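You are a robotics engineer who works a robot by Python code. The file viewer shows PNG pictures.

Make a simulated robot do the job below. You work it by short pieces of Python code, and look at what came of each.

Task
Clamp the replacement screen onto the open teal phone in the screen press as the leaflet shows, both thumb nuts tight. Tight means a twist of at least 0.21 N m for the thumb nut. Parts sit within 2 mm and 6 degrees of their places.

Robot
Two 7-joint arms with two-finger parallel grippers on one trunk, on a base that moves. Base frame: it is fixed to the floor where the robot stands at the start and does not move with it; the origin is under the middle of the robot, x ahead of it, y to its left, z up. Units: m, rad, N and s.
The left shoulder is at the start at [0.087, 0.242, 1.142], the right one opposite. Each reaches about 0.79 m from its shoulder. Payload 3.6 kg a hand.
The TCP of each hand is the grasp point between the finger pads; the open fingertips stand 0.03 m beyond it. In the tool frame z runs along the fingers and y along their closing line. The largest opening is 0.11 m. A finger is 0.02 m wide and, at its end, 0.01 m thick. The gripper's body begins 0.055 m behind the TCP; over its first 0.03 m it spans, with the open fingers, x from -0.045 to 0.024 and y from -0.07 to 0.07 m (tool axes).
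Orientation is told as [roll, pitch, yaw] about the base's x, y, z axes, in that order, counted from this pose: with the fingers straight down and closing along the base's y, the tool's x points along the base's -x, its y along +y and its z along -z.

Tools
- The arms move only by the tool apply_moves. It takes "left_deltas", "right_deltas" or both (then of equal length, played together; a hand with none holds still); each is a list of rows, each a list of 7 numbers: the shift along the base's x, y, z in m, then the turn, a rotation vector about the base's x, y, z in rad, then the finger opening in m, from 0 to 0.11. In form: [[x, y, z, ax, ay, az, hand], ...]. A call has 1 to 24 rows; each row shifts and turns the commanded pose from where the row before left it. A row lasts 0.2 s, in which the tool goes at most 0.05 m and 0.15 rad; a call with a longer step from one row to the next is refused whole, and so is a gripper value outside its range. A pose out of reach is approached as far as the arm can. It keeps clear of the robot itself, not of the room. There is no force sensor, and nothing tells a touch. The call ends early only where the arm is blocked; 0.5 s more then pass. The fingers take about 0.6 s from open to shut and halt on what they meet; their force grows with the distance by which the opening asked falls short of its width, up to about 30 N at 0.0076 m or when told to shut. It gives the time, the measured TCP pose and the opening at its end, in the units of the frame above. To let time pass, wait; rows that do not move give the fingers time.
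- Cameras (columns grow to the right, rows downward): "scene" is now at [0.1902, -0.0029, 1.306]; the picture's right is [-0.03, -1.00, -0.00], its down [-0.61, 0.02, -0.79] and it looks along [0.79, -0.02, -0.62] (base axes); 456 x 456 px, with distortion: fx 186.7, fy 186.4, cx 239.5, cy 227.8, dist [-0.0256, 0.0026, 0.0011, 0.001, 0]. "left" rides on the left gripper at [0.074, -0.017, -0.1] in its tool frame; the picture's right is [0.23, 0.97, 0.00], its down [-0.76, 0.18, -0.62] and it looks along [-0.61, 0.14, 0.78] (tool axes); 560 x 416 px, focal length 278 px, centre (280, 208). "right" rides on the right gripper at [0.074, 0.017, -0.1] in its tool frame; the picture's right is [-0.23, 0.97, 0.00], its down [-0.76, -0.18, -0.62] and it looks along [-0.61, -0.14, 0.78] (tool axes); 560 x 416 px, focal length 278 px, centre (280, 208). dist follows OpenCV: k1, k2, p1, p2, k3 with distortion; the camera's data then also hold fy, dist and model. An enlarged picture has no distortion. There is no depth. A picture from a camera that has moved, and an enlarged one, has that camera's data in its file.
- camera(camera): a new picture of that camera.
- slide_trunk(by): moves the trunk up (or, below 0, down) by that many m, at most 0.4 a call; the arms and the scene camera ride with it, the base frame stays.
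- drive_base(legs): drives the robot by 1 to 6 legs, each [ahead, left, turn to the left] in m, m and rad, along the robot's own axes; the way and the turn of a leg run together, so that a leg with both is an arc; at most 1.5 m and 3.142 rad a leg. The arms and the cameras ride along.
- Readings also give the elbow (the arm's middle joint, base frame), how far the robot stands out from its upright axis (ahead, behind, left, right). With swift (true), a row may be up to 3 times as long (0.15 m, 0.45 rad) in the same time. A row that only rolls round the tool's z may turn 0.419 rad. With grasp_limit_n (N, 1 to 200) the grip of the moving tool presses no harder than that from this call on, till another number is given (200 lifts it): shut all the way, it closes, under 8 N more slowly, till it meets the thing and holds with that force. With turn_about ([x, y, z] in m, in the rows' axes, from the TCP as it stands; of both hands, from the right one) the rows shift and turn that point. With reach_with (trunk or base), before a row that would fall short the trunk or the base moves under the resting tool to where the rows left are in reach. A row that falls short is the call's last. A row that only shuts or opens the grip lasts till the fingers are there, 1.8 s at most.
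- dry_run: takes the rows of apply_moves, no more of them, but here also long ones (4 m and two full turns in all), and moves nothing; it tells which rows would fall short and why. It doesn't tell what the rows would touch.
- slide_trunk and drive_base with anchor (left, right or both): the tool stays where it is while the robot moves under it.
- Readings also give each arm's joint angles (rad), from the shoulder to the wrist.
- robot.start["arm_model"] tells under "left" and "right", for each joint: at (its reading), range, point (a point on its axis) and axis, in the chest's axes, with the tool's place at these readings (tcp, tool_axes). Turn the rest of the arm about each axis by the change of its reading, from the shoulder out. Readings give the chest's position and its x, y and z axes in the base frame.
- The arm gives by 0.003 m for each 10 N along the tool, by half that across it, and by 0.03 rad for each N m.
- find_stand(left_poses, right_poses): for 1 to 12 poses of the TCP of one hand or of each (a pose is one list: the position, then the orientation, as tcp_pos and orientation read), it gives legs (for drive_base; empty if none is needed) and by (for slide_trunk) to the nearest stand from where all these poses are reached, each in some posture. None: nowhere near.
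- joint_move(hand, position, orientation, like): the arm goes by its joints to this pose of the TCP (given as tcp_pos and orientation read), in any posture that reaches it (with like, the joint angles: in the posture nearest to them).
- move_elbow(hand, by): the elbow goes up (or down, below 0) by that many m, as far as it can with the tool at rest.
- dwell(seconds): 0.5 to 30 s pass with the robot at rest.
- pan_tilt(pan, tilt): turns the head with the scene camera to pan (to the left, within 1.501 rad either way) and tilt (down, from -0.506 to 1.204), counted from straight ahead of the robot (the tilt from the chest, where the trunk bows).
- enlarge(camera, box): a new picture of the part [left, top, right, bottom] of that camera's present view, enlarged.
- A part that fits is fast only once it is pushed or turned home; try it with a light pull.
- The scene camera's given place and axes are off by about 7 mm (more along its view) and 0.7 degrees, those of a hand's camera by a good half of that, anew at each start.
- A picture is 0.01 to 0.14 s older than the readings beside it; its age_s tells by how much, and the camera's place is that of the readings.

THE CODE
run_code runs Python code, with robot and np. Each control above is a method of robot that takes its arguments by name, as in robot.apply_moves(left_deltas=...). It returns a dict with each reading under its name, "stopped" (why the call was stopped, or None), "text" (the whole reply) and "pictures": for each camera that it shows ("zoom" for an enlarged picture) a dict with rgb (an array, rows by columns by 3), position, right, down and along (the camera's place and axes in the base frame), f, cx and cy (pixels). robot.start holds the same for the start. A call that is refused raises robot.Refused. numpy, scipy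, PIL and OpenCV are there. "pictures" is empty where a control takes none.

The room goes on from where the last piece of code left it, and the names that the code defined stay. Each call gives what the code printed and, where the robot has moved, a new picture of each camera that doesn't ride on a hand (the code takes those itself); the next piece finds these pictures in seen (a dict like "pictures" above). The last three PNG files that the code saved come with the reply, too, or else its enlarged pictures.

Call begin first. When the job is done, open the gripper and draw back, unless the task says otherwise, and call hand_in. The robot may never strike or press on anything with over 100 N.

Request:
begin()

```text
The code runs in /workdir/runs/start0.
clock: 0.0
left_tcp_pos: [0.3412, 0.0732, 1.1496]
left_orientation: [-0.001, 0.0, 0.0]
left_gripper_width: 0.1099
left_joint angles: [2.534, 0.48, -1.691, 2.046, 2.861, -1.806, 2.061]
left_elbow: [0.3001, 0.3592, 1.3435]
right_tcp_pos: [0.4563, -0.3143, 1.0954]
right_orientation: [-0.001, 0.001, 0.004]
right_gripper_width: 0.1099
right_joint angles: [2.073, 1.07, -1.497, 1.876, 2.704, -2.354, 1.726]
right_elbow: [0.2549, -0.5008, 1.1981]
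trunk travel left (down, up): [-0.259, 0.504]
robot x, y, heading: [0.0011, 0.0002, 0.0]
stands out: [0.51, 0.305, 0.42, 0.569]
chest position: [0.0682, -0.0003, 1.1453]
chest axes: [[0.9823, 0.0, -0.1875], [0.0, 1.0, 0.0001], [0.1875, -0.0001, 0.9823]]
head pan, tilt: [-0.031, 0.661]
at 0 s; pictures: scene
```

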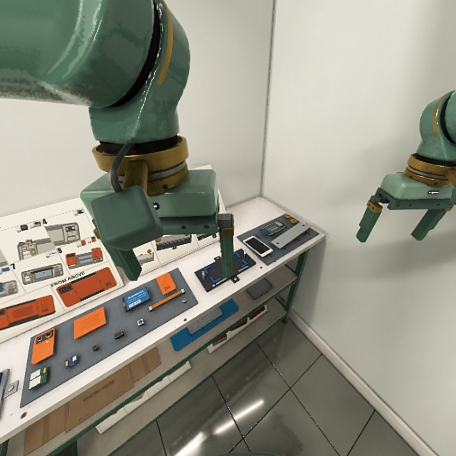

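```python
from PIL import Image
import cv2
def save(p,name,scale=1):
    im=Image.fromarray(p['rgb'])
    if scale!=1: im=im.resize((int(im.width*scale),int(im.height*scale)),Image.LANCZOS)
    im.save(name)
print(robot.start.keys())
print(robot.start['arm_model'])
r=robot.camera(camera='left'); print(r['text']); save(r['pictures']['left'],'l.png',1.5)
print({k:v for k,v in r['pictures']['left'].items() if k!='rgb'})
r=robot.camera(camera='right'); save(r['pictures']['right'],'r.png',1.5)
r=robot.enlarge(camera='scene',box=[0,150,340,456]); save(r['pictures']['zoom'],'z.png')
print({k:v for k,v in r['pictures']['zoom'].items() if k!='rgb'}, r['pictures']['zoom']['rgb'].shape)
```

```text
dict_keys(['stopped', 'text', 'clock', 'left_tcp_pos', 'left_orientation', 'left_gripper_width', 'left_joint angles', 'left_elbow', 'right_tcp_pos', 'right_orientation', 'right_gripper_width', 'right_joint angles', 'right_elbow', 'trunk travel left (down, up)', 'robot x, y, heading', 'stands out', 'chest position', 'chest axes', 'head pan, tilt', 'pictures', 'arm_model'])
{'left': {'at': [2.53457, 0.47979, -1.69087, 2.04587, 2.8599, -1.80711, 2.06123], 'range': [[-1.15192, 2.96706], [-0.40143, 2.56563], [-2.56563, 2.56563], [0.03491, 2.51327], [-2.86234, 2.86234], [-2.86234, 2.86234], [-3.00197, 3.00197]], 'point': [[0.0194, 0.1738, 0.0002], [0.0194, 0.2418, 0.0002], [0.0667, 0.285, 0.0684], [0.1876, 0.3602, 0.2365], [0.2137, 0.2688, 0.2541], [0.231, 0.074, 0.2425], [0.2413, 0.074, 0.1885]], 'axis': [[0.0, -1.0, 0.0001], [-0.8216, 0.0001, 0.57], [-0.5057, -0.4616, -0.7288], [0.7842, 0.1062, -0.6114], [-0.0885, 0.9943, 0.0593], [-0.8444, 0.4071, 0.3482], [-0.1873, -0.0001, 0.9823]], 'slides': [False, False, False, False, False, False, False], 'tcp': [0.2666, 0.0741, 0.0558], 'tool_axes':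 [[-0.9823, -0.0008, -0.1873], [-0.0009, 1.0, 0.0], [0.1873, 0.0001, -0.9823]]}, 'right': {'at': [2.07345, 1.06919, -1.49837, 1.87623, 2.70386, -2.35497, 1.72578], 'range': [[-1.15192, 2.96706], [-0.40143, 2.56563], [-2.56563, 2.56563], [0.03491, 2.51327], [-2.86234, 2.86234], [-2.86234, 2.86234], [-3.00197, 3.00197]], 'point': [[0.0193, -0.1736, 0.0002], [0.0193, -0.2416, 0.0002], [0.0588, -0.3237, 0.0219], [0.1721, -0.5012, 0.0867], [0.2428, -0.4549, 0.1336], [0.3546, -0.3137, 0.2105], [0.365, -0.3138, 0.1565]], 'axis': [[0.0, -1.0, 0.0001], [0.4822, -0.0001, -0.8761], [0.4212, -0.8768, 0.2319], [-0.5365, -0.0347, 0.8432], [0.5708, 0.721, 0.3928], [0.9344, 0.1338, -0.3301], [0.1886, -0.0018, -0.9821]], 'slides': [False, False, False, False, False, False, False], 'tcp': [0.3904, -0.314, 0.024], 'tool_axes': [[-0.9821, -0.0012, -0.1886], [-0.0009, 1.0, -0.002], [0.1886, -0.0018, -0.9821]]}}
taken
{'position': array([0.2685, 0.0556, 1.2497]), 'right': array([-0.2284,  0.9736,  0.0014]), 'down': array([0.7614, 0.1778, 0.6234]), 'along': array([ 0.6066,  0.1435, -0.782 ]), 'f': 277.8, 'cx': 280.0, 'cy': 208.0, 'age_s': 0.033}
{'position': array([ 0.1902, -0.0029,  1.306 ]), 'right': array([-3.070e-02, -9.995e-01, -1.000e-04]), 'down': array([-0.615 ,  0.0189, -0.7883]), 'along': array([ 0.7879, -0.0241, -0.6153]), 'f': 237.3, 'cx': 323.9, 'cy': 128.8, 'age_s': 0.055} (456, 456, 3)
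at 0 s; pictures: l.png, r.png, z.png
```

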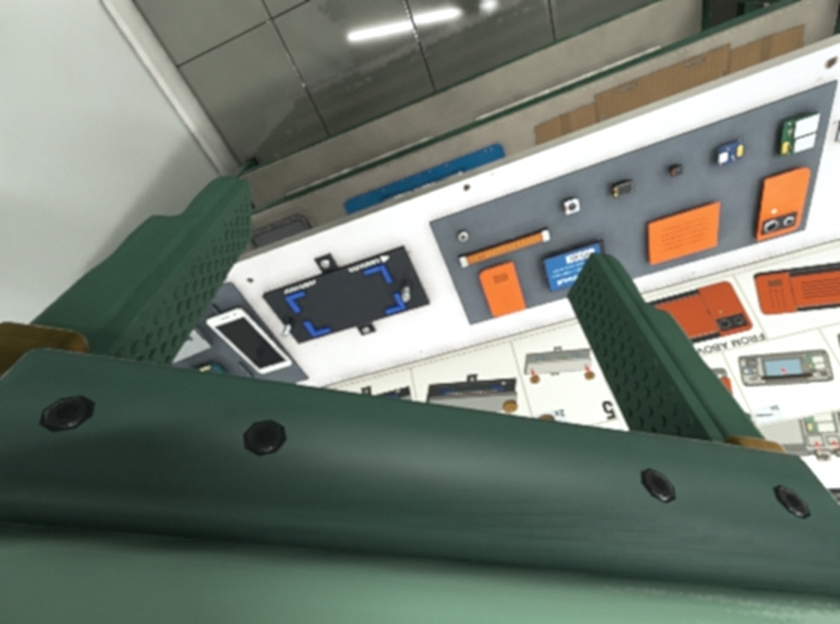

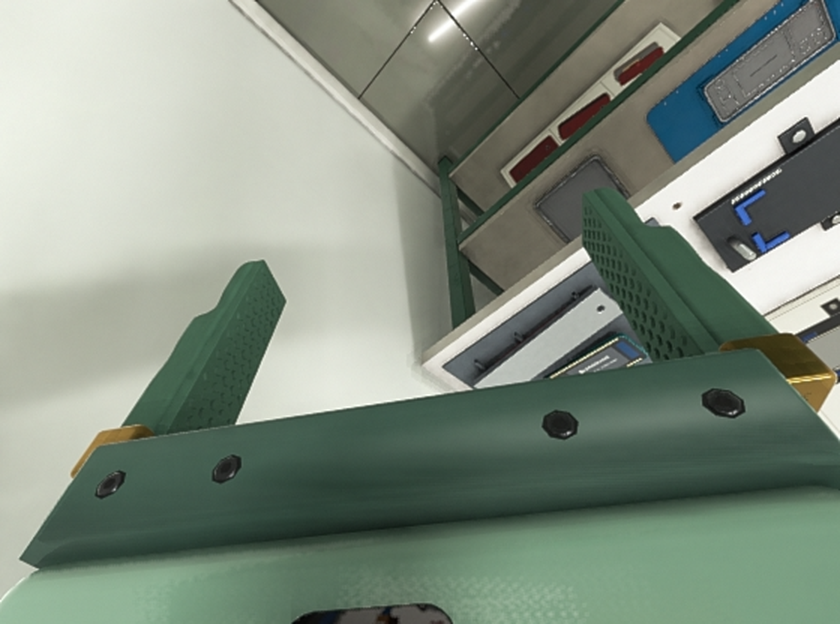

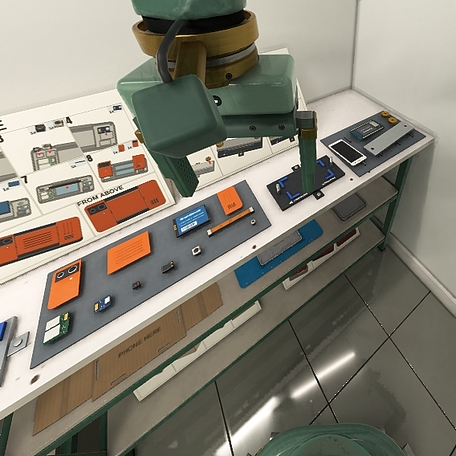

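```python
ims=[]
for pan,tilt in [(0.9,0.5),(-0.9,0.6),(0.3,0.7)]:
    r=robot.pan_tilt(pan=pan,tilt=tilt)
    r=robot.camera(camera='scene'); p=r['pictures']['scene']; ims.append(p['rgb'])
    print({k:v for k,v in p.items() if k!='rgb'})
Image.fromarray(np.hstack(ims)).save('a.png')
```

```text
{'position': array([0.1585, 0.0768, 1.3216]), 'right': array([ 7.832e-01, -6.217e-01, -5.000e-04]), 'down': array([-0.2988, -0.3757, -0.8773]), 'along': array([ 0.5453,  0.6872, -0.48  ]), 'f': 186.7, 'cx': 239.5, 'cy': 227.8, 'fy': 186.4, 'dist': array([-0.0256,  0.0026,  0.0011,  0.001 ,  0.    ]), 'model': 'radial', 'age_s': 0.039}
{'position': array([ 0.1567, -0.0745,  1.3118]), 'right': array([-7.825e-01, -6.226e-01,  3.000e-04]), 'down': array([-0.3527,  0.4428, -0.8243]), 'along': array([ 0.5131, -0.6452, -0.5661]), 'f': 186.7, 'cx': 239.5, 'cy': 227.8, 'fy': 186.4, 'dist': array([-0.0256,  0.0026,  0.0011,  0.001 ,  0.    ]), 'model': 'radial', 'age_s': 0.036}
{'position': array([0.1846, 0.0269, 1.3026]), 'right': array([ 2.955e-01, -9.554e-01, -3.000e-04]), 'down': array([-0.6157, -0.1902, -0.7647]), 'along': array([ 0.7305,  0.2261, -0.6444]), 'f': 186.7, 'cx': 239.5, 'cy': 227.8, 'fy': 186.4, 'dist': array([-0.0256,  0.0026,  0.0011,  0.001 ,  0.    ]), 'model': 'radial', 'age_s': 0.033}
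at 6 s; pictures: scene, a.png
```

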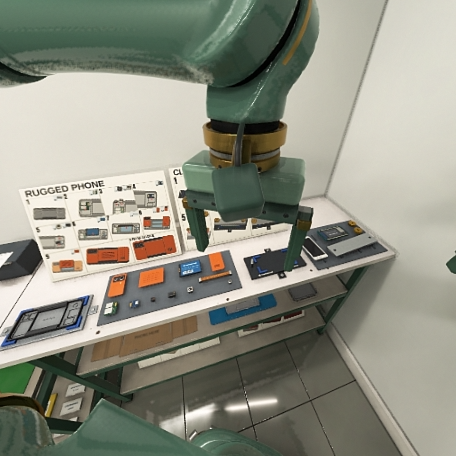

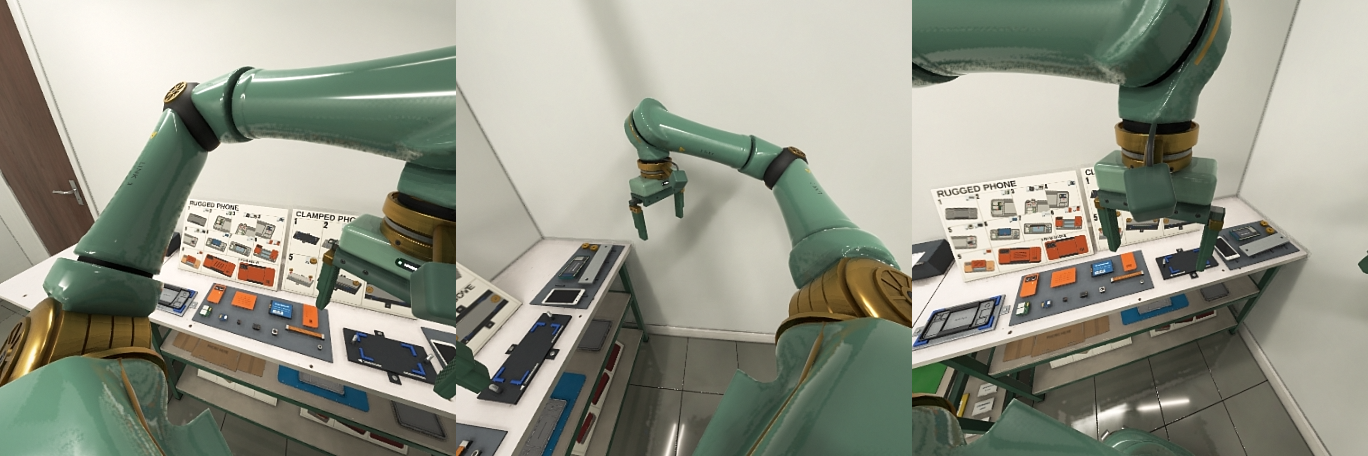

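```python
from scipy.spatial.transform import Rotation as Rot
def ray(p,u,v):
    if p.get('dist') is not None:
        K=np.array([[p['f'],0,p['cx']],[0,p.get('fy',p['f']),p['cy']],[0,0,1]])
        xy=cv2.undistortPoints(np.array([[[u,v]]],float),K,np.array(p['dist'],float))[0,0]
    else: xy=[(u-p['cx'])/p['f'],(v-p['cy'])/p['f']]
    d=np.array(p['along'])+xy[0]*np.array(p['right'])+xy[1]*np.array(p['down'])
    return np.array(p['position']),d/np.linalg.norm(d)
def onz(p,u,v,z):
    o,d=ray(p,u,v); return o+d*(z-o[2])/d[2]
def proj(p,X):
    X=np.atleast_2d(X)-p['position']
    c=np.stack([X@p['right'],X@p['down'],X@p['along']],1)
    x=c[:,0]/c[:,2]; y=c[:,1]/c[:,2]
    if p.get('dist') is not None:
        k1,k2,p1,p2,k3=p['dist']; r2=x*x+y*y; f=1+k1*r2+k2*r2**2
        x,y=x*f+2*p1*x*y+p2*(r2+2*x*x),y*f+p1*(r2+2*y*y)+2*p2*x*y
    return np.stack([x*p['f']+p['cx'],y*p.get('fy',p['f'])+p['cy']],1)
def tri(obs):
    A=np.zeros((3,3));b=np.zeros(3)
    for p,u,v in obs:
        o,d=ray(p,u,v);M=np.eye(3)-np.outer(d,d);A+=M;b+=M@o
    X=np.linalg.solve(A,b)
    return X,[np.round(proj(p,X)[0]-[u,v],1) for p,u,v in obs]
R0=np.diag([-1.,1,-1])
def o2R(o): return Rot.from_euler('xyz',o).as_matrix()@R0
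def R2o(R): return Rot.from_matrix(R@R0.T).as_euler('xyz')
np.set_printoptions(precision=4,suppress=True,linewidth=160)
r=robot.dry_run(left_deltas=[[-0.06,0.33,0,0,0,0,0.11]]); print(r['text'])
pl0=robot.camera(camera='left')['pictures']['left']
r=robot.apply_moves(left_deltas=[[-0.06/8,0.33/8,0,0,0,0,0.11]]*8); print(r['text']); print(r.keys())
robot.pan_tilt(pan=0.25,tilt=0.65)
```

```text
left hand would fall short: row 1 (row 1: joint 5 at its end (1 is at the shoulder); short by 0.312 m and 0.017 rad; another posture of the arm reaches the last pose; with reach_with the robot looks for a place from which the rows are in reach)
clock: 6.3
left_tcp_pos: [0.3397, 0.0897, 1.1505]
left_orientation: [-0.01, -0.002, -0.001]
left_gripper_width: 0.1099
left_joint angles: [2.468, 0.541, -1.609, 2.08, 2.862, -1.89, 2.131]
left_elbow: [0.3028, 0.379, 1.3236]
left hand out of reach, approached as far as the arm can: row 1 (row 1: joint 5 at its end (1 is at the shoulder); short by 0.028 m and 0.0 rad)
right_tcp_pos: [0.4554, -0.3135, 1.0959]
right_orientation: [-0.001, 0.001, 0.004]
right_gripper_width: 0.1099
right_joint angles: [2.077, 1.07, -1.499, 1.874, 2.709, -2.358, 1.726]
right_elbow: [0.2549, -0.5008, 1.1981]
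left joints allow a turn about the tool's z of: [5.236, -0.873]
trunk travel left (down, up): [-0.259, 0.504]
robot x, y, heading: [0.0011, 0.0002, 0.0]
stands out: [0.51, 0.305, 0.436, 0.569]
chest position: [0.0677, 0.0002, 1.1444]
chest axes: [[0.9822, 0.0001, -0.1878], [0.0, 1.0, 0.0005], [0.1878, -0.0005, 0.9822]]
head pan, tilt: [0.3, 0.7]
dict_keys(['stopped', 'text', 'clock', 'left_tcp_pos', 'left_orientation', 'left_gripper_width', 'left_joint angles', 'left_elbow', 'left hand out of reach, approached as far as the arm can', 'right_tcp_pos', 'right_orientation', 'right_gripper_width', 'right_joint angles', 'right_elbow', "left joints allow a turn about the tool's z of", 'trunk travel left (down, up)', 'robot x, y, heading', 'stands out', 'chest position', 'chest axes', 'head pan, tilt', 'pictures'])
at 7 s; pictures: scene
```

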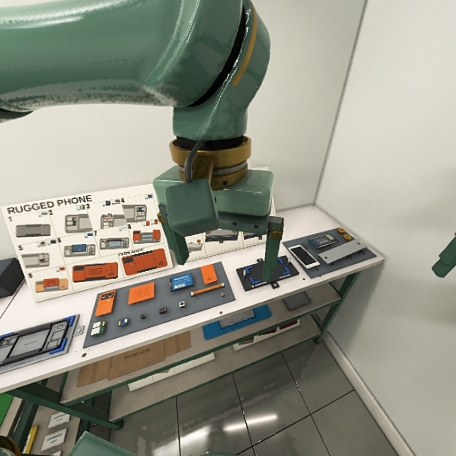

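```python
AM=robot.start['arm_model']
def fk_chest(h,q,allp=False):
    m=AM[h]; R=np.eye(3); t=np.zeros(3); pts=[]; axs=[]
    for i in range(7):
        a=np.array(m['axis'][i]); a=a/np.linalg.norm(a); p=np.array(m['point'][i])
        pts.append(R@p+t); axs.append(R@a)
        Ri=Rot.from_rotvec(a*(q[i]-m['at'][i])).as_matrix()
        t=R@(p-Ri@p)+t; R=R@Ri
    P=R@np.array(m['tcp'])+t; RR=R@np.array(m['tool_axes']).T
    return (P,RR,np.array(pts),np.array(axs)) if allp else (P,RR)
def fk(h,q,st):
    C=np.array(st['chest axes']).T; c=np.array(st['chest position'])
    P,R=fk_chest(h,q); return C@P+c,C@R
print(fk('left',r['left_joint angles'],r), r['left_tcp_pos'])
r=robot.enlarge(camera='scene',box=[225,200,395,310]); z1=r['pictures']['zoom']; save(z1,'z.png',2); print(z1['rgb'].shape)
r=robot.camera(camera='right'); pr=r['pictures']['right']
r=robot.camera(camera='left'); pl=r['pictures']['left']; save(pl,'l.png',2)
r=robot.camera(camera='scene'); ps=r['pictures']['scene']; save(ps,'s.png',2)
```

```text
(array([0.3383, 0.0891, 1.1511]), array([[-1.    , -0.0004,  0.0043],
       [-0.0003,  1.    , -0.0094],
       [-0.0043, -0.0094, -0.9999]])) [0.3397, 0.0897, 1.1505]
(456, 456, 3)
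at 7 s; pictures: z.png, l.png, s.png
```

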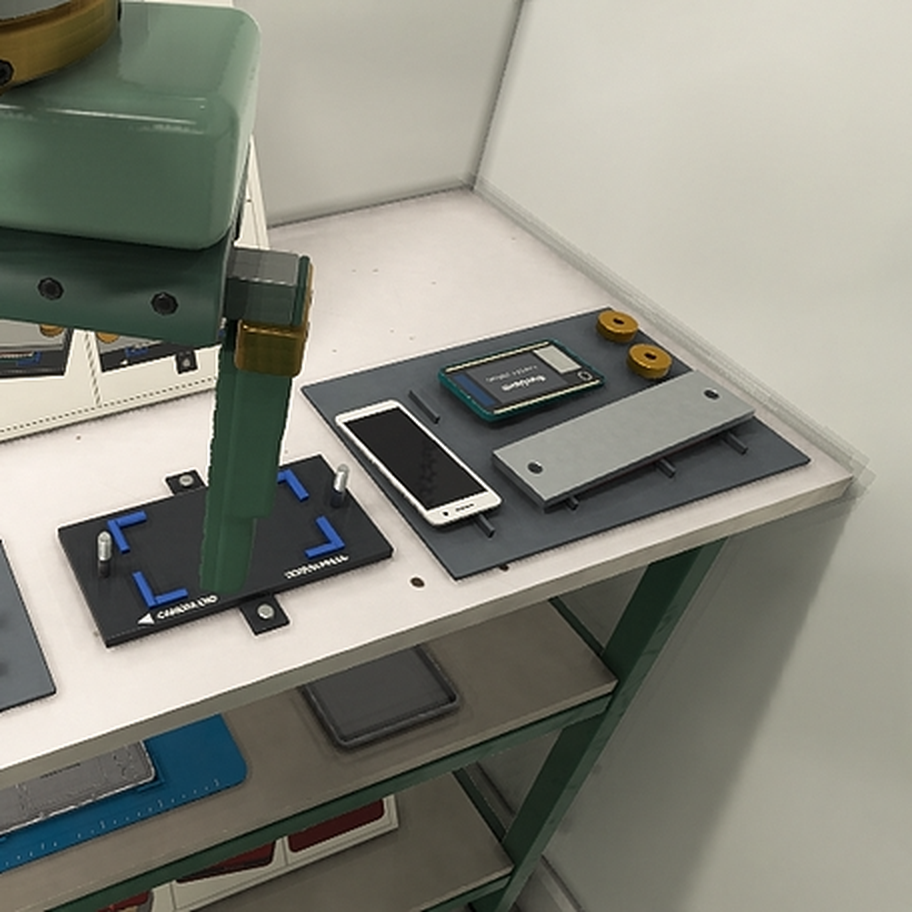

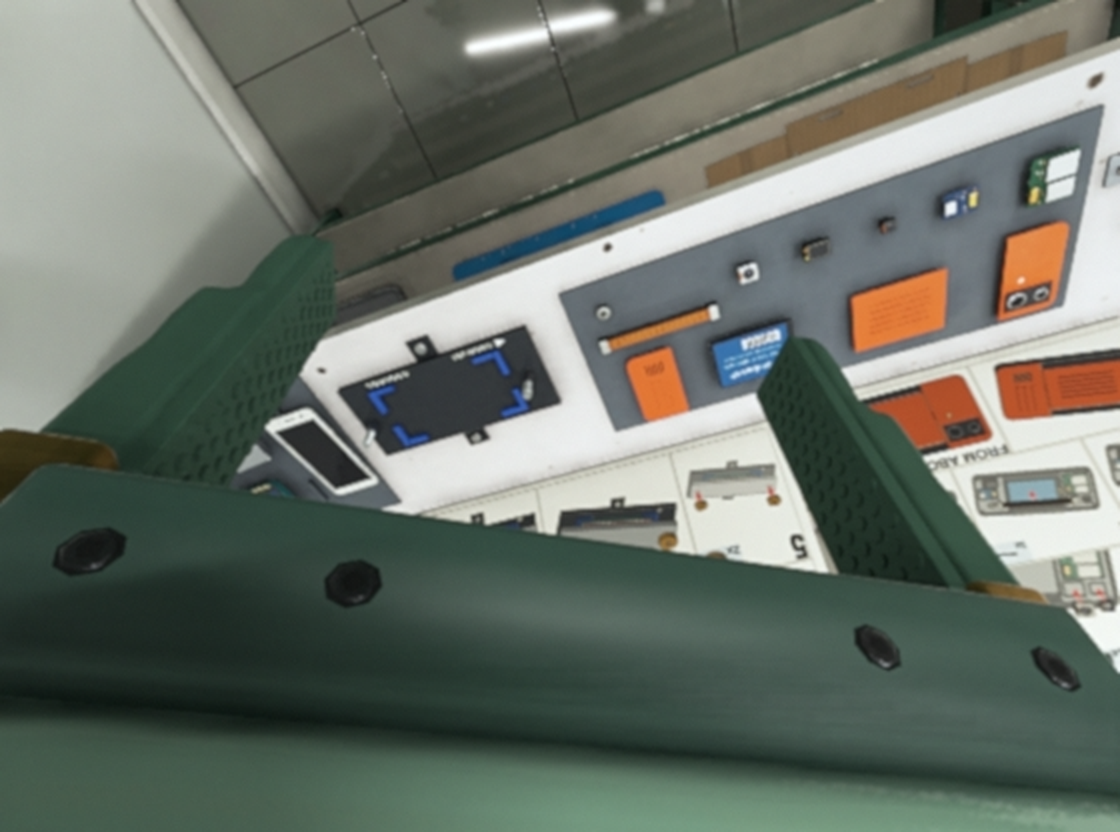

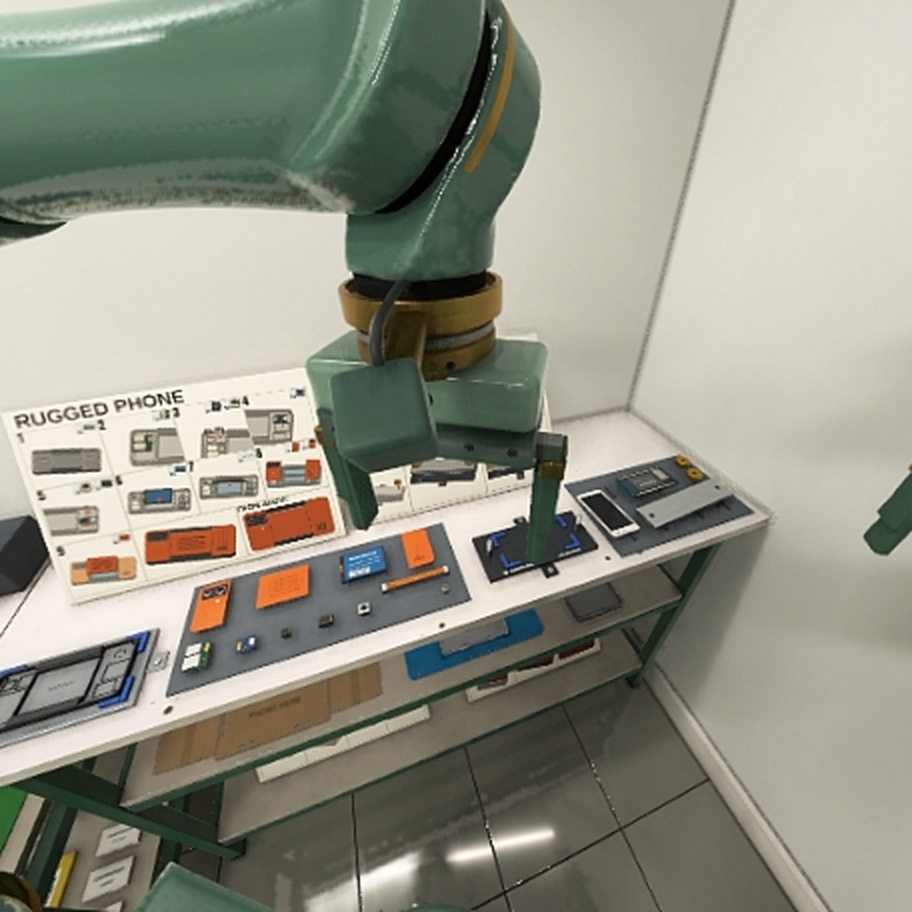

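```python
print(tri([(pl,321/2,371/2),(z1,417/2,582/2)]))
print(tri([(pl,607/2,247/2),(ps,442/2,625/2)]))
print(tri([(pl,1095/2,80/2),(ps,168/2,710/2)]))
print(tri([(pl,420/2,348/2),(z1,265/2,611/2)]))
print(tri([(pr,676/1.5,205/1.5),(z1,417/2,582/2)]))
print(tri([(pr,600/1.5,309/1.5),(z1,535/2,468/2)]))
for z in (0.76,0.8):
  print(z)
  for n,(u,v) in dict(corner=(852,480),back=(472,188),nut1=(618,322),nut2=(649,357),phone=(520,380),screen=(415,460),plate=(625,432),press=(225,545)).items():
    print(n,onz(z1,u/2,v/2,z))
  print(onz(ps,0,782/2,z),onz(ps,350/2,537/2,z))
print('floor',onz(ps,660/2,715/2,0),onz(ps,810/2,911/2,0),onz(ps,635/2,685/2,0))
```

```text
(array([ 0.6059, -0.0851,  0.8122]), [array([ 0.1, -0.2]), array([ 0.1, -0.2])])
(array([0.422 , 0.1377, 0.8315]), [array([-3.1,  0.7]), array([-1.8,  0.4])])
(array([0.2435, 0.3596, 0.8925]), [array([-5.6, -2.4]), array([-2.5, -1.8])])
(array([0.5608, 0.0035, 0.8113]), [array([-0.6,  0.6]), array([-0.9,  1. ])])
(array([ 0.6133, -0.0877,  0.8007]), [array([0.5, 0.9]), array([0.2, 1.3])])
(array([ 0.7183, -0.1637,  0.8166]), [array([0.1, 0.3]), array([0. , 0.4])])
0.76
corner [ 0.8256 -0.4137  0.76  ]
back [ 1.2087 -0.1658  0.76  ]
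nut1 [ 0.9899 -0.2784  0.76  ]
nut2 [ 0.9435 -0.2956  0.76  ]
phone [ 0.8843 -0.1845  0.76  ]
screen [ 0.7666 -0.0972  0.76  ]
plate [ 0.839  -0.2585  0.76  ]
press [0.6492 0.033  0.76  ]
[0.1479 0.5841 0.76  ] [0.5805 0.3739 0.76  ]
0.8
corner [ 0.7789 -0.3817  0.8   ]
back [ 1.134 -0.152  0.8  ]
nut1 [ 0.9313 -0.2563  0.8   ]
nut2 [ 0.8882 -0.2723  0.8   ]
phone [ 0.8334 -0.1693  0.8   ]
screen [ 0.7243 -0.0884  0.8   ]
plate [ 0.7913 -0.2379  0.8   ]
press [0.6154 0.0323 0.8   ]
[0.1509 0.543  0.8   ] [0.5518 0.3482 0.8   ]
floor [ 0.726  -0.4083  0.    ] [ 0.3932 -0.6938  0.    ] [ 0.7967 -0.3399  0.    ]
at 7 s; pictures: none, as the robot has not moved
```

```python
from scipy.optimize import least_squares
def ik(h,P,R,st,q0,w=1e-3,qref=None):
    C=np.array(st['chest axes']).T; c=np.array(st['chest position'])
    Pc=C.T@(np.array(P)-c); Rc=C.T@R
    lim=np.array(AM[h]['range']); 
    qref=lim.mean(1) if qref is None else np.array(qref)
    def f(q):
        p,r_=fk_chest(h,q)
        return np.r_[p-Pc,0.3*Rot.from_matrix(r_@Rc.T).as_rotvec(),w*(q-qref)]
    s=least_squares(f,np.clip(q0,lim[:,0]+1e-3,lim[:,1]-1e-3),bounds=(lim[:,0],lim[:,1]),max_nfev=60)
    return s.x,np.linalg.norm(s.fun[:6])
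def joints(h,q,st):
    C=np.array(st['chest axes']).T; c=np.array(st['chest position'])
    P,R,pts,axs=fk_chest(h,q,True); return pts@C.T+c
def sols(h,P,R,st,n=20,w=3e-3):
    lim=np.array(AM[h]['range']); out=[]
    rng=np.random.default_rng(0)
    for i in range(n):
        q,e=ik(h,P,R,st,rng.uniform(lim[:,0],lim[:,1]),w)
        if e<3e-3 and all(np.abs(q-o).max()>0.3 for o in out): out.append(q)
    return out
st=robot.dwell(seconds=0.5)
for q in sols('left',[0.22,0.42,1.1],o2R([0,0,0.3]),st): print(q,joints('left',q,st)[3])
print()
for q in sols('right',[0.5,-0.1,0.86],o2R([0,0,0.3]),st): print(q,joints('right',q,st)[3])
print(robot.dry_run(left_deltas=[[0,0,-0.1,0,0,0,0.11],[-0.1,0.3,0,0,0,0.3,0.11]])['text'])
```

```text
[ 1.8146 -0.1389  0.944   2.4204 -1.1261 -2.4985 -1.1154] [0.398  0.2225 1.1752]
[ 1.6157  2.0052 -0.8082  2.4189 -2.0054  2.4868  3.002 ] [-0.021   0.5342  1.1769]
[ 0.9224  2.5656 -0.6046  2.4204  2.7719 -1.5629  0.8582] [-0.0642  0.4262  1.3446]
[ 1.9883 -0.2463  1.0737  2.4204  0.2427  2.1713  0.4003] [0.3847 0.1911 1.2245]

[ 0.9541  0.2239 -0.7425  1.6723  2.5719  2.8623  2.422 ] [ 0.3163 -0.2911  0.9332]
[ 2.0264  0.3175 -2.236   1.6732 -1.6494  1.1541 -2.5588] [ 0.3847 -0.3166  1.2036]
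[ 1.5143  0.4745 -1.5332  1.6731  1.926  -1.8374  1.4801] [ 0.3695 -0.3576  1.0713]
left hand would fall short: row 2 (row 2: joint 4 at its end (1 is at the shoulder); short by 0.202 m and 0.192 rad; the last pose is in reach with the trunk moved by -0.05 m; with reach_with the robot looks for a place from which the rows are in reach)
at 8 s; pictures: scene
```

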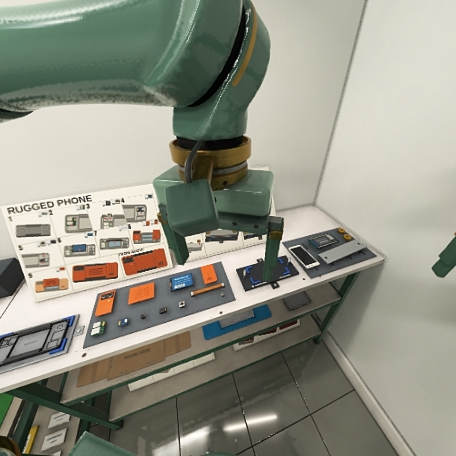

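```python
for tgt,yaw in [([0.3,0.3,0.97],0),([0.3,0.3,0.97],-0.4),([0.33,0.35,0.98],0),([0.2,0.45,0.97],0),([0.25,0.55,0.97],0.3)]:
    d=np.array(tgt)-st['left_tcp_pos']
    print(tgt,yaw,robot.dry_run(left_deltas=[[0,0,d[2],0,0,0,0.11],[d[0],d[1],0,0,0,yaw,0.11]])['text'])
```

```text
[0.3, 0.3, 0.97] 0 left hand would fall short: row 2 (row 2: joint 4 at its end (1 is at the shoulder); short by 0.116 m and 0.0 rad; the last pose is in reach with the trunk moved by 0.1 m; with reach_with the robot looks for a place from which the rows are in reach)
[0.3, 0.3, 0.97] -0.4 left hand would fall short: row 2 (row 2: joint 4 at its end (1 is at the shoulder); short by 0.115 m and 0.209 rad; the last pose is in reach with the trunk moved by 0.1 m; with reach_with the robot looks for a place from which the rows are in reach)
[0.33, 0.35, 0.98] 0 every row is in reach
[0.2, 0.45, 0.97] 0 left hand would fall short: row 2 (row 2: joint 4 at its end (1 is at the shoulder); short by 0.312 m and 0.0 rad; the last pose is in reach with the trunk moved by 0.05 m; with reach_with the robot looks for a place from which the rows are in reach)
[0.25, 0.55, 0.97] 0.3 left hand would fall short: row 2 (row 2: joint 4 at its end (1 is at the shoulder); short by 0.37 m and 0.244 rad; another posture of the arm reaches the last pose; with reach_with the robot looks for a place from which the rows are in reach)
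at 8 s; pictures: scene
```

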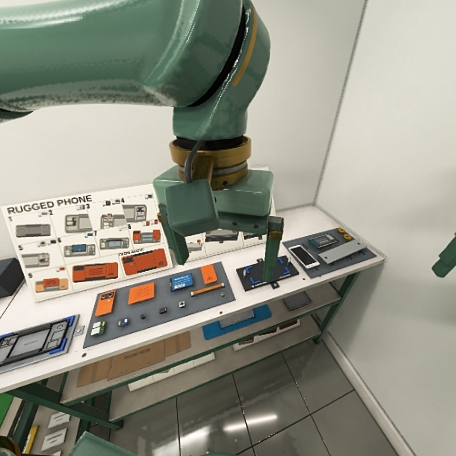

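```python
def status(): return robot.dry_run  # placeholder
def rows_for(d,rv,g,step=0.04,rstep=0.12,n=None):
    d=np.array(d,float); rv=np.array(rv,float)
    if n is None: n=int(max(1,np.ceil(np.linalg.norm(d)/step),np.ceil(np.linalg.norm(rv)/rstep)))
    return [list(d/n)+list(rv/n)+[g] for _ in range(n)]
def brief(r):
    for k in r:
        if k in('text','pictures'): continue
        if any(s in k for s in ('elbow','chest','head','stands','trunk','robot x','clock')) : continue
        print(k,r[k])
d=np.array([0.33,0.35,0.98])-st['left_tcp_pos']
r=robot.apply_moves(left_deltas=rows_for([0,0,d[2]],[0,0,0],0.11)+rows_for([d[0],d[1],0],[0,0,0],0.11)); brief(r)
robot.pan_tilt(pan=0.25,tilt=0.55)
```

```text
stopped None
left_tcp_pos [0.3295, 0.3499, 0.98]
left_orientation [-0.01, -0.002, -0.001]
left_gripper_width 0.1099
left_joint angles [2.136, 1.545, -1.831, 2.419, 2.332, -2.002, 1.541]
right_tcp_pos [0.4557, -0.3146, 1.0951]
right_orientation [-0.001, 0.001, 0.004]
right_gripper_width 0.1099
right_joint angles [2.075, 1.07, -1.499, 1.876, 2.707, -2.356, 1.726]
left joints allow a turn about the tool's z of [4.538, -1.396]
at 12 s; pictures: scene
```

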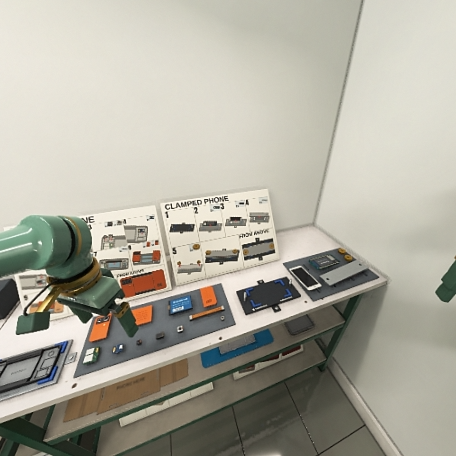

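```python
def zoom(cam,box,name=None,scale=2):
    p=robot.enlarge(camera=cam,box=[int(b) for b in box])['pictures']['zoom']
    if name: save(p,name,scale)
    return p
zoom('scene',[158,175,282,299],'a.png',2.2)
zoom('scene',[160,190,230,260],'b.png',2.2)
zoom('scene',[210,185,280,255],'c.png',2.2)
```

```text
at 12 s; pictures: a.png, b.png, c.png
```

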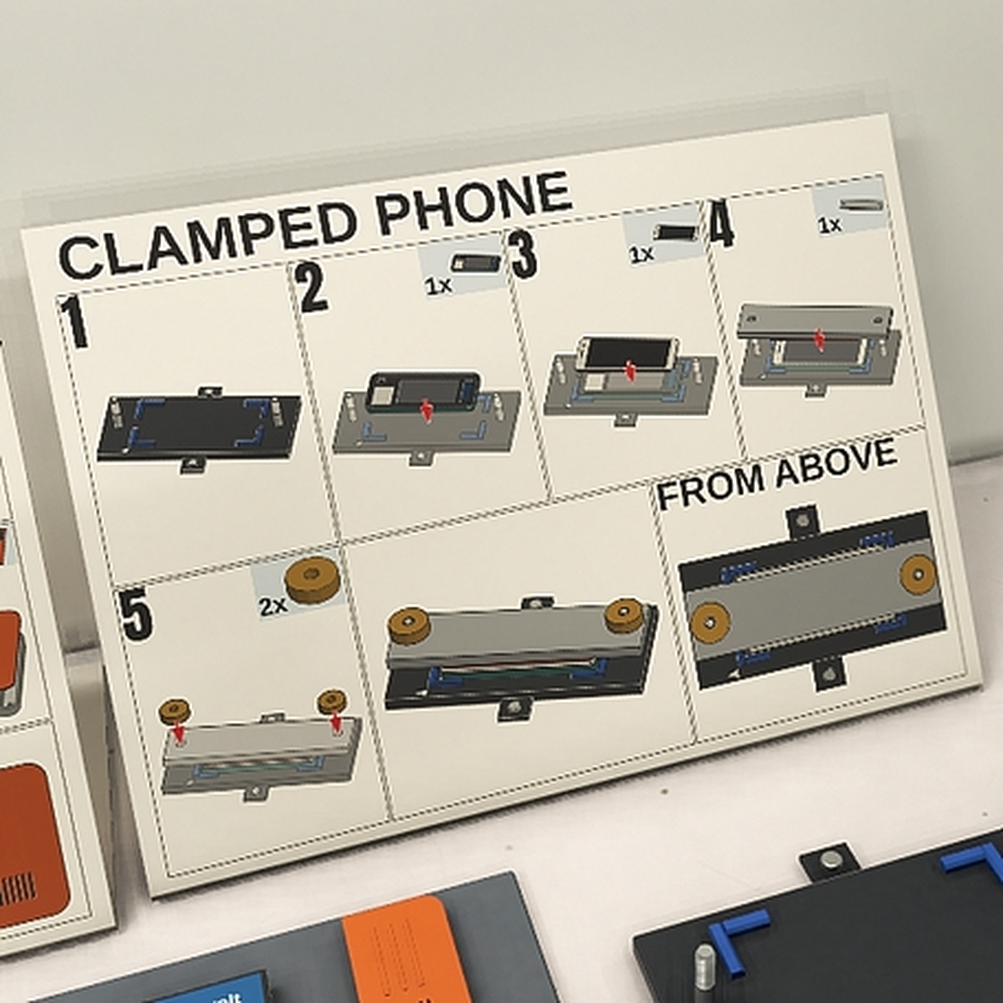

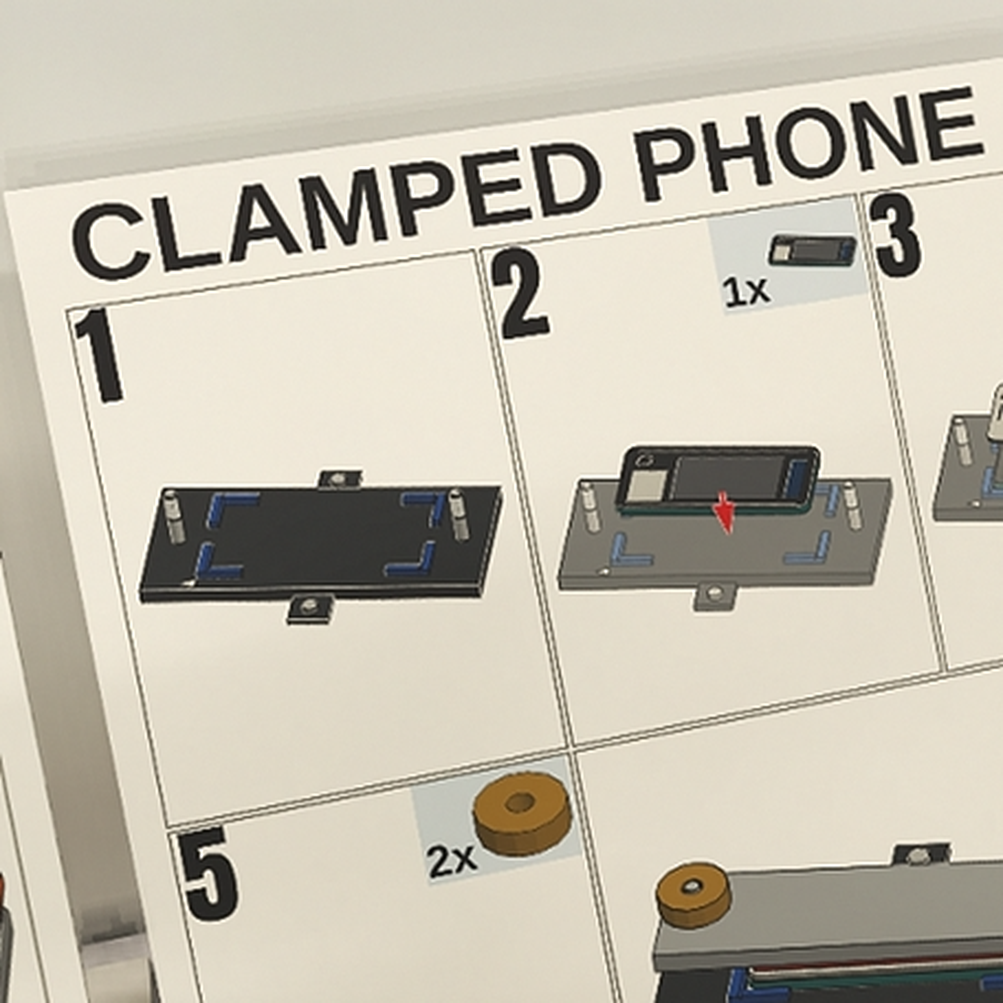

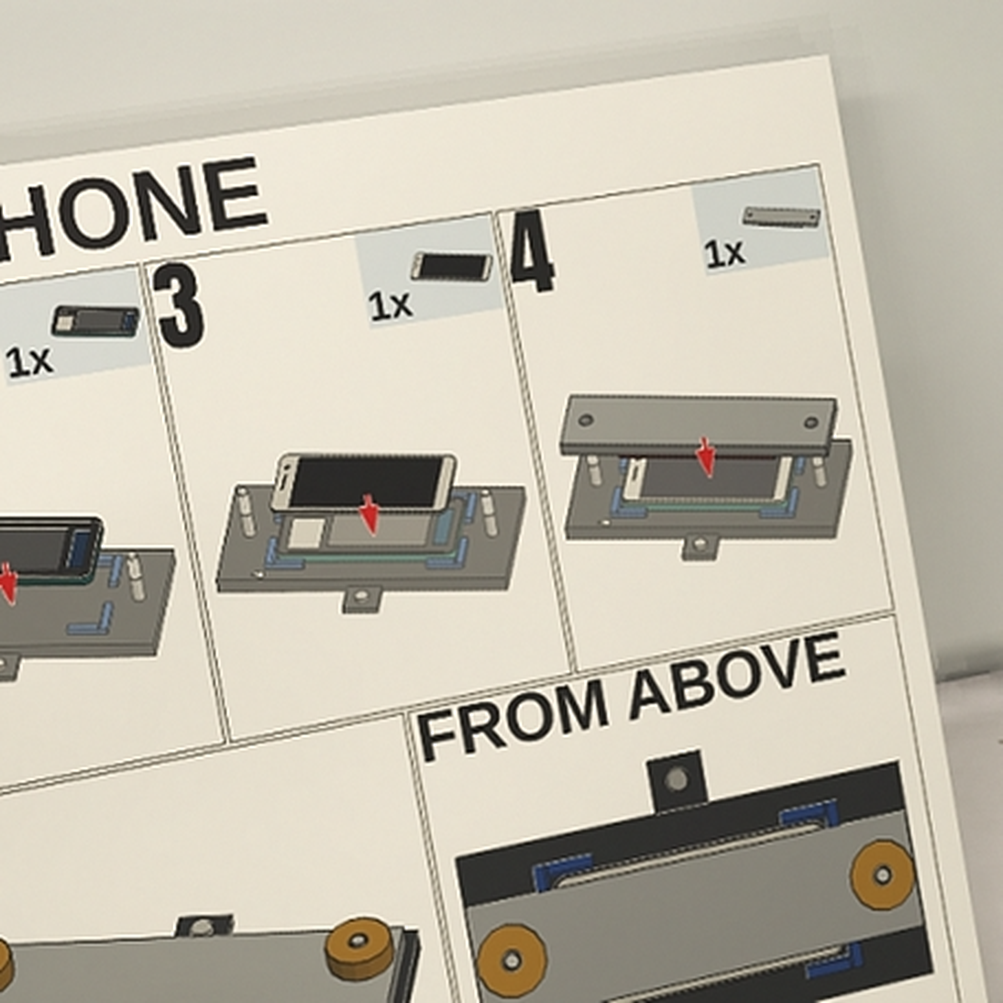

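```python
zoom('scene',[200,228,280,278],'a.png',2.2)
zA=zoom('scene',[280,225,390,325],'b.png',2.2)
zB=zoom('scene',[230,260,305,335],'c.png',2.2)
```

```text
at 12 s; pictures: a.png, b.png, c.png
```

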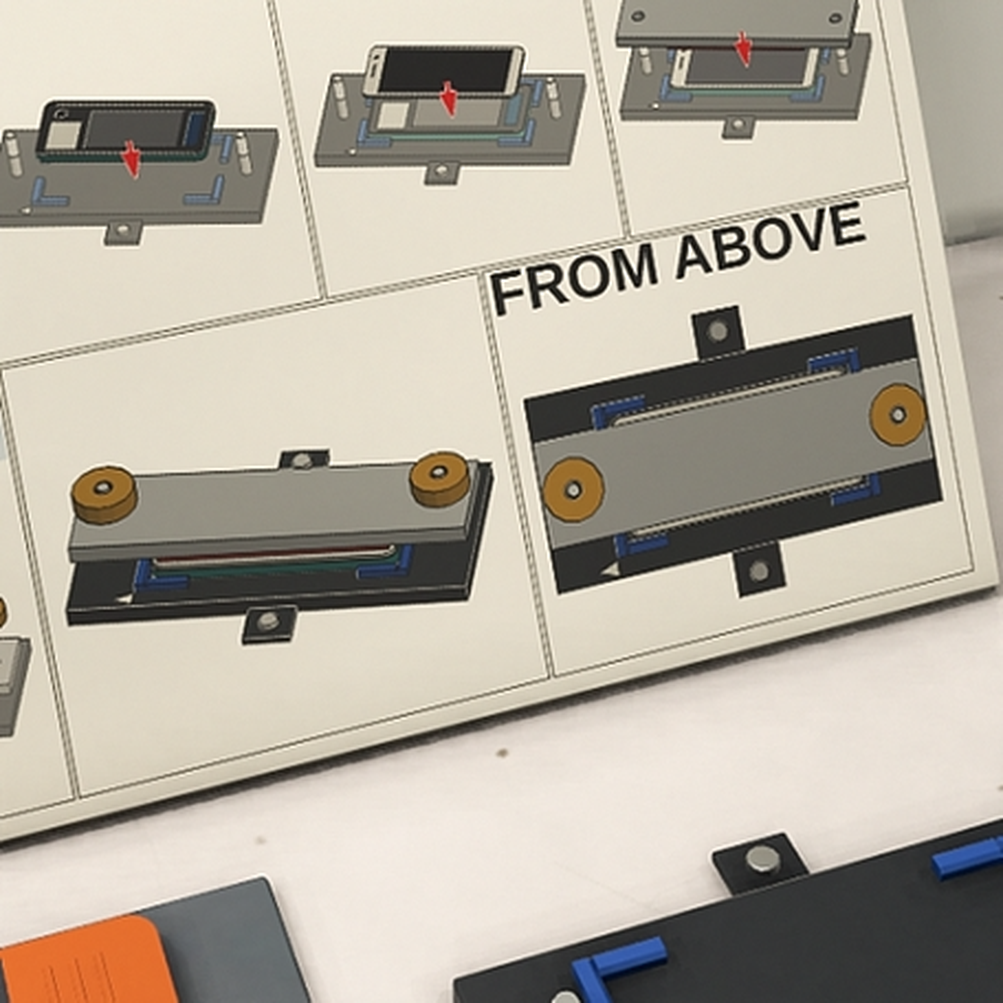

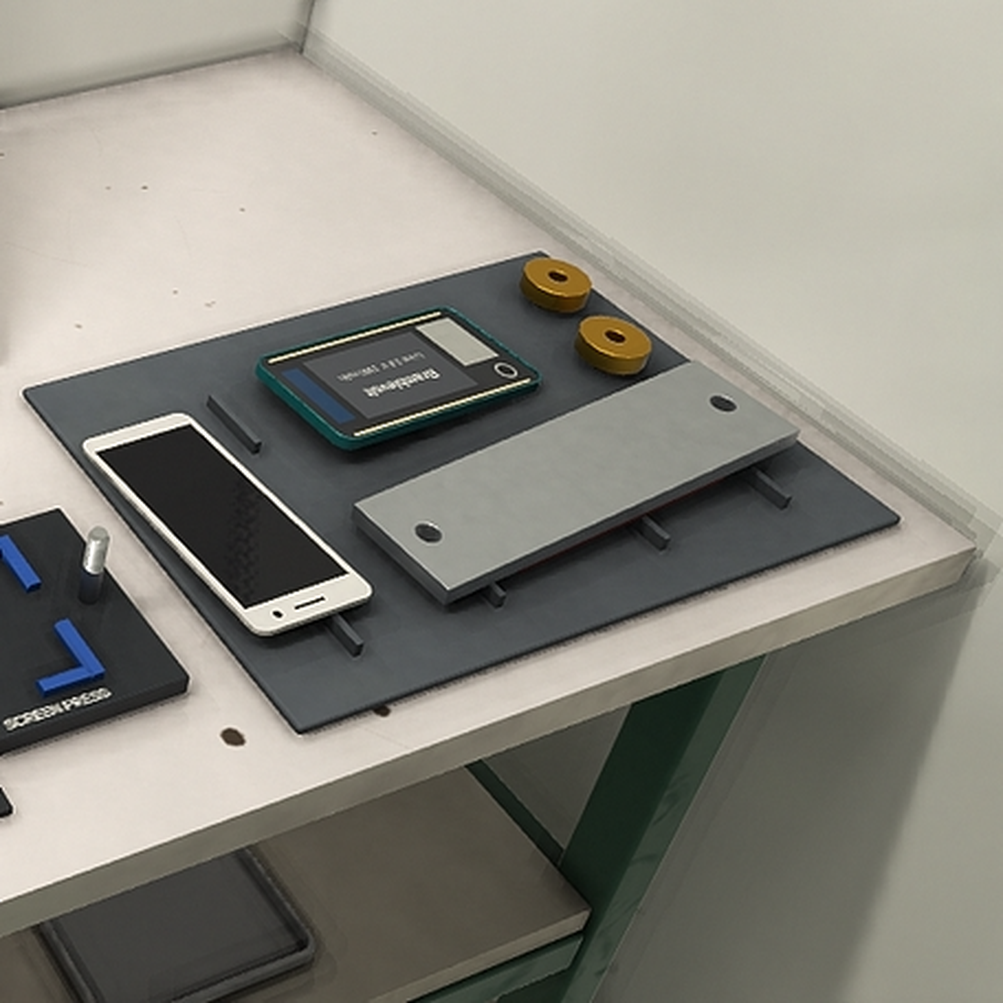

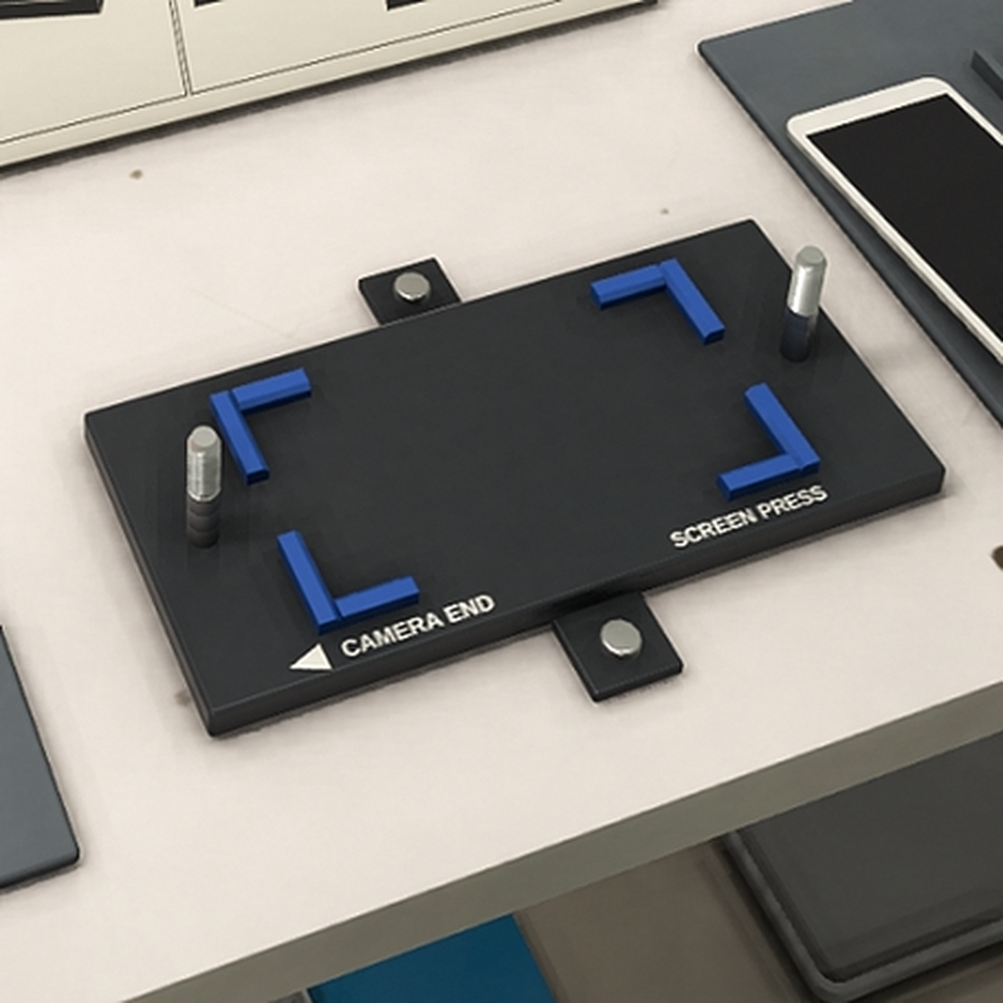

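```python
ps=robot.camera(camera='scene')['pictures']['scene']
A=onz(zB,125/2.2,1000/2.2,0.8);B=onz(zA,975/2.2,545/2.2,0.8);Cc=onz(zA,300/2.2,55/2.2,0.8)
print(A,B,Cc, np.arctan2(*(B-A)[[1,0]])+np.pi/2, np.arctan2(*(Cc-B)[[1,0]]))
r=robot.drive_base(legs=[[0,0,0.59]]); print(r['text'])
robot.pan_tilt(pan=-0.7,tilt=0.8)
```

```text
[0.4628 0.0937 0.8   ] [ 0.787  -0.3858  0.8   ] [ 1.1295 -0.1518  0.8   ] 0.5945323048357699 0.5995391701934369
clock: 14.4
left_tcp_pos: [0.0831, 0.4735, 0.9813]
left_orientation: [-0.008, 0.0, 0.587]
left_gripper_width: 0.1099
left_joint angles: [2.138, 1.546, -1.829, 2.421, 2.335, -2.004, 1.541]
left_elbow: [-0.2012, 0.5266, 1.1493]
right_tcp_pos: [0.5535, -0.0107, 1.0964]
right_orientation: [-0.003, -0.002, 0.587]
right_gripper_width: 0.1099
right_joint angles: [2.075, 1.07, -1.499, 1.876, 2.707, -2.356, 1.728]
right_elbow: [0.4862, -0.2752, 1.1992]
trunk travel left (down, up): [-0.258, 0.505]
robot x, y, heading: [0.0032, 0.0005, 0.584]
stands out: [0.51, 0.282, 0.619, 0.569]
chest position: [0.0568, 0.037, 1.1454]
chest axes: [[0.819, 0.5423, -0.1878], [-0.5521, 0.8338, 0.0003], [0.1567, 0.1034, 0.9822]]
head pan, tilt: [0.248, 0.548]
at 16 s; pictures: scene
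```

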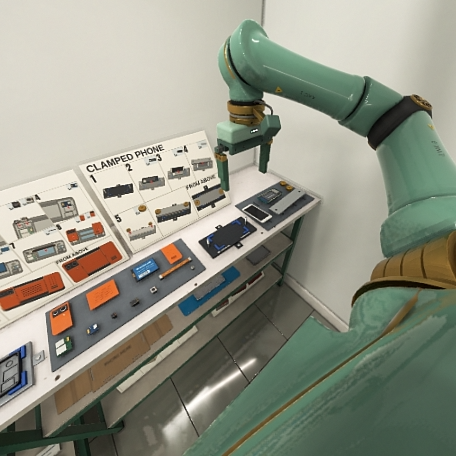

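```python
TH=0.596
RB=Rot.from_euler('z',TH).as_matrix()   # bench->base
def toB(X): return np.array(X)@RB
def frB(X): return np.array(X)@RB.T
zC=zoom('scene',[250,250,370,370],'a.png',2)
zD=zoom('scene',[240,160,330,250],'b.png',2)
pr=robot.camera(camera='right')['pictures']['right']; save(pr,'r.png',2)
```

```text
at 16 s; pictures: a.png, b.png, r.png
```

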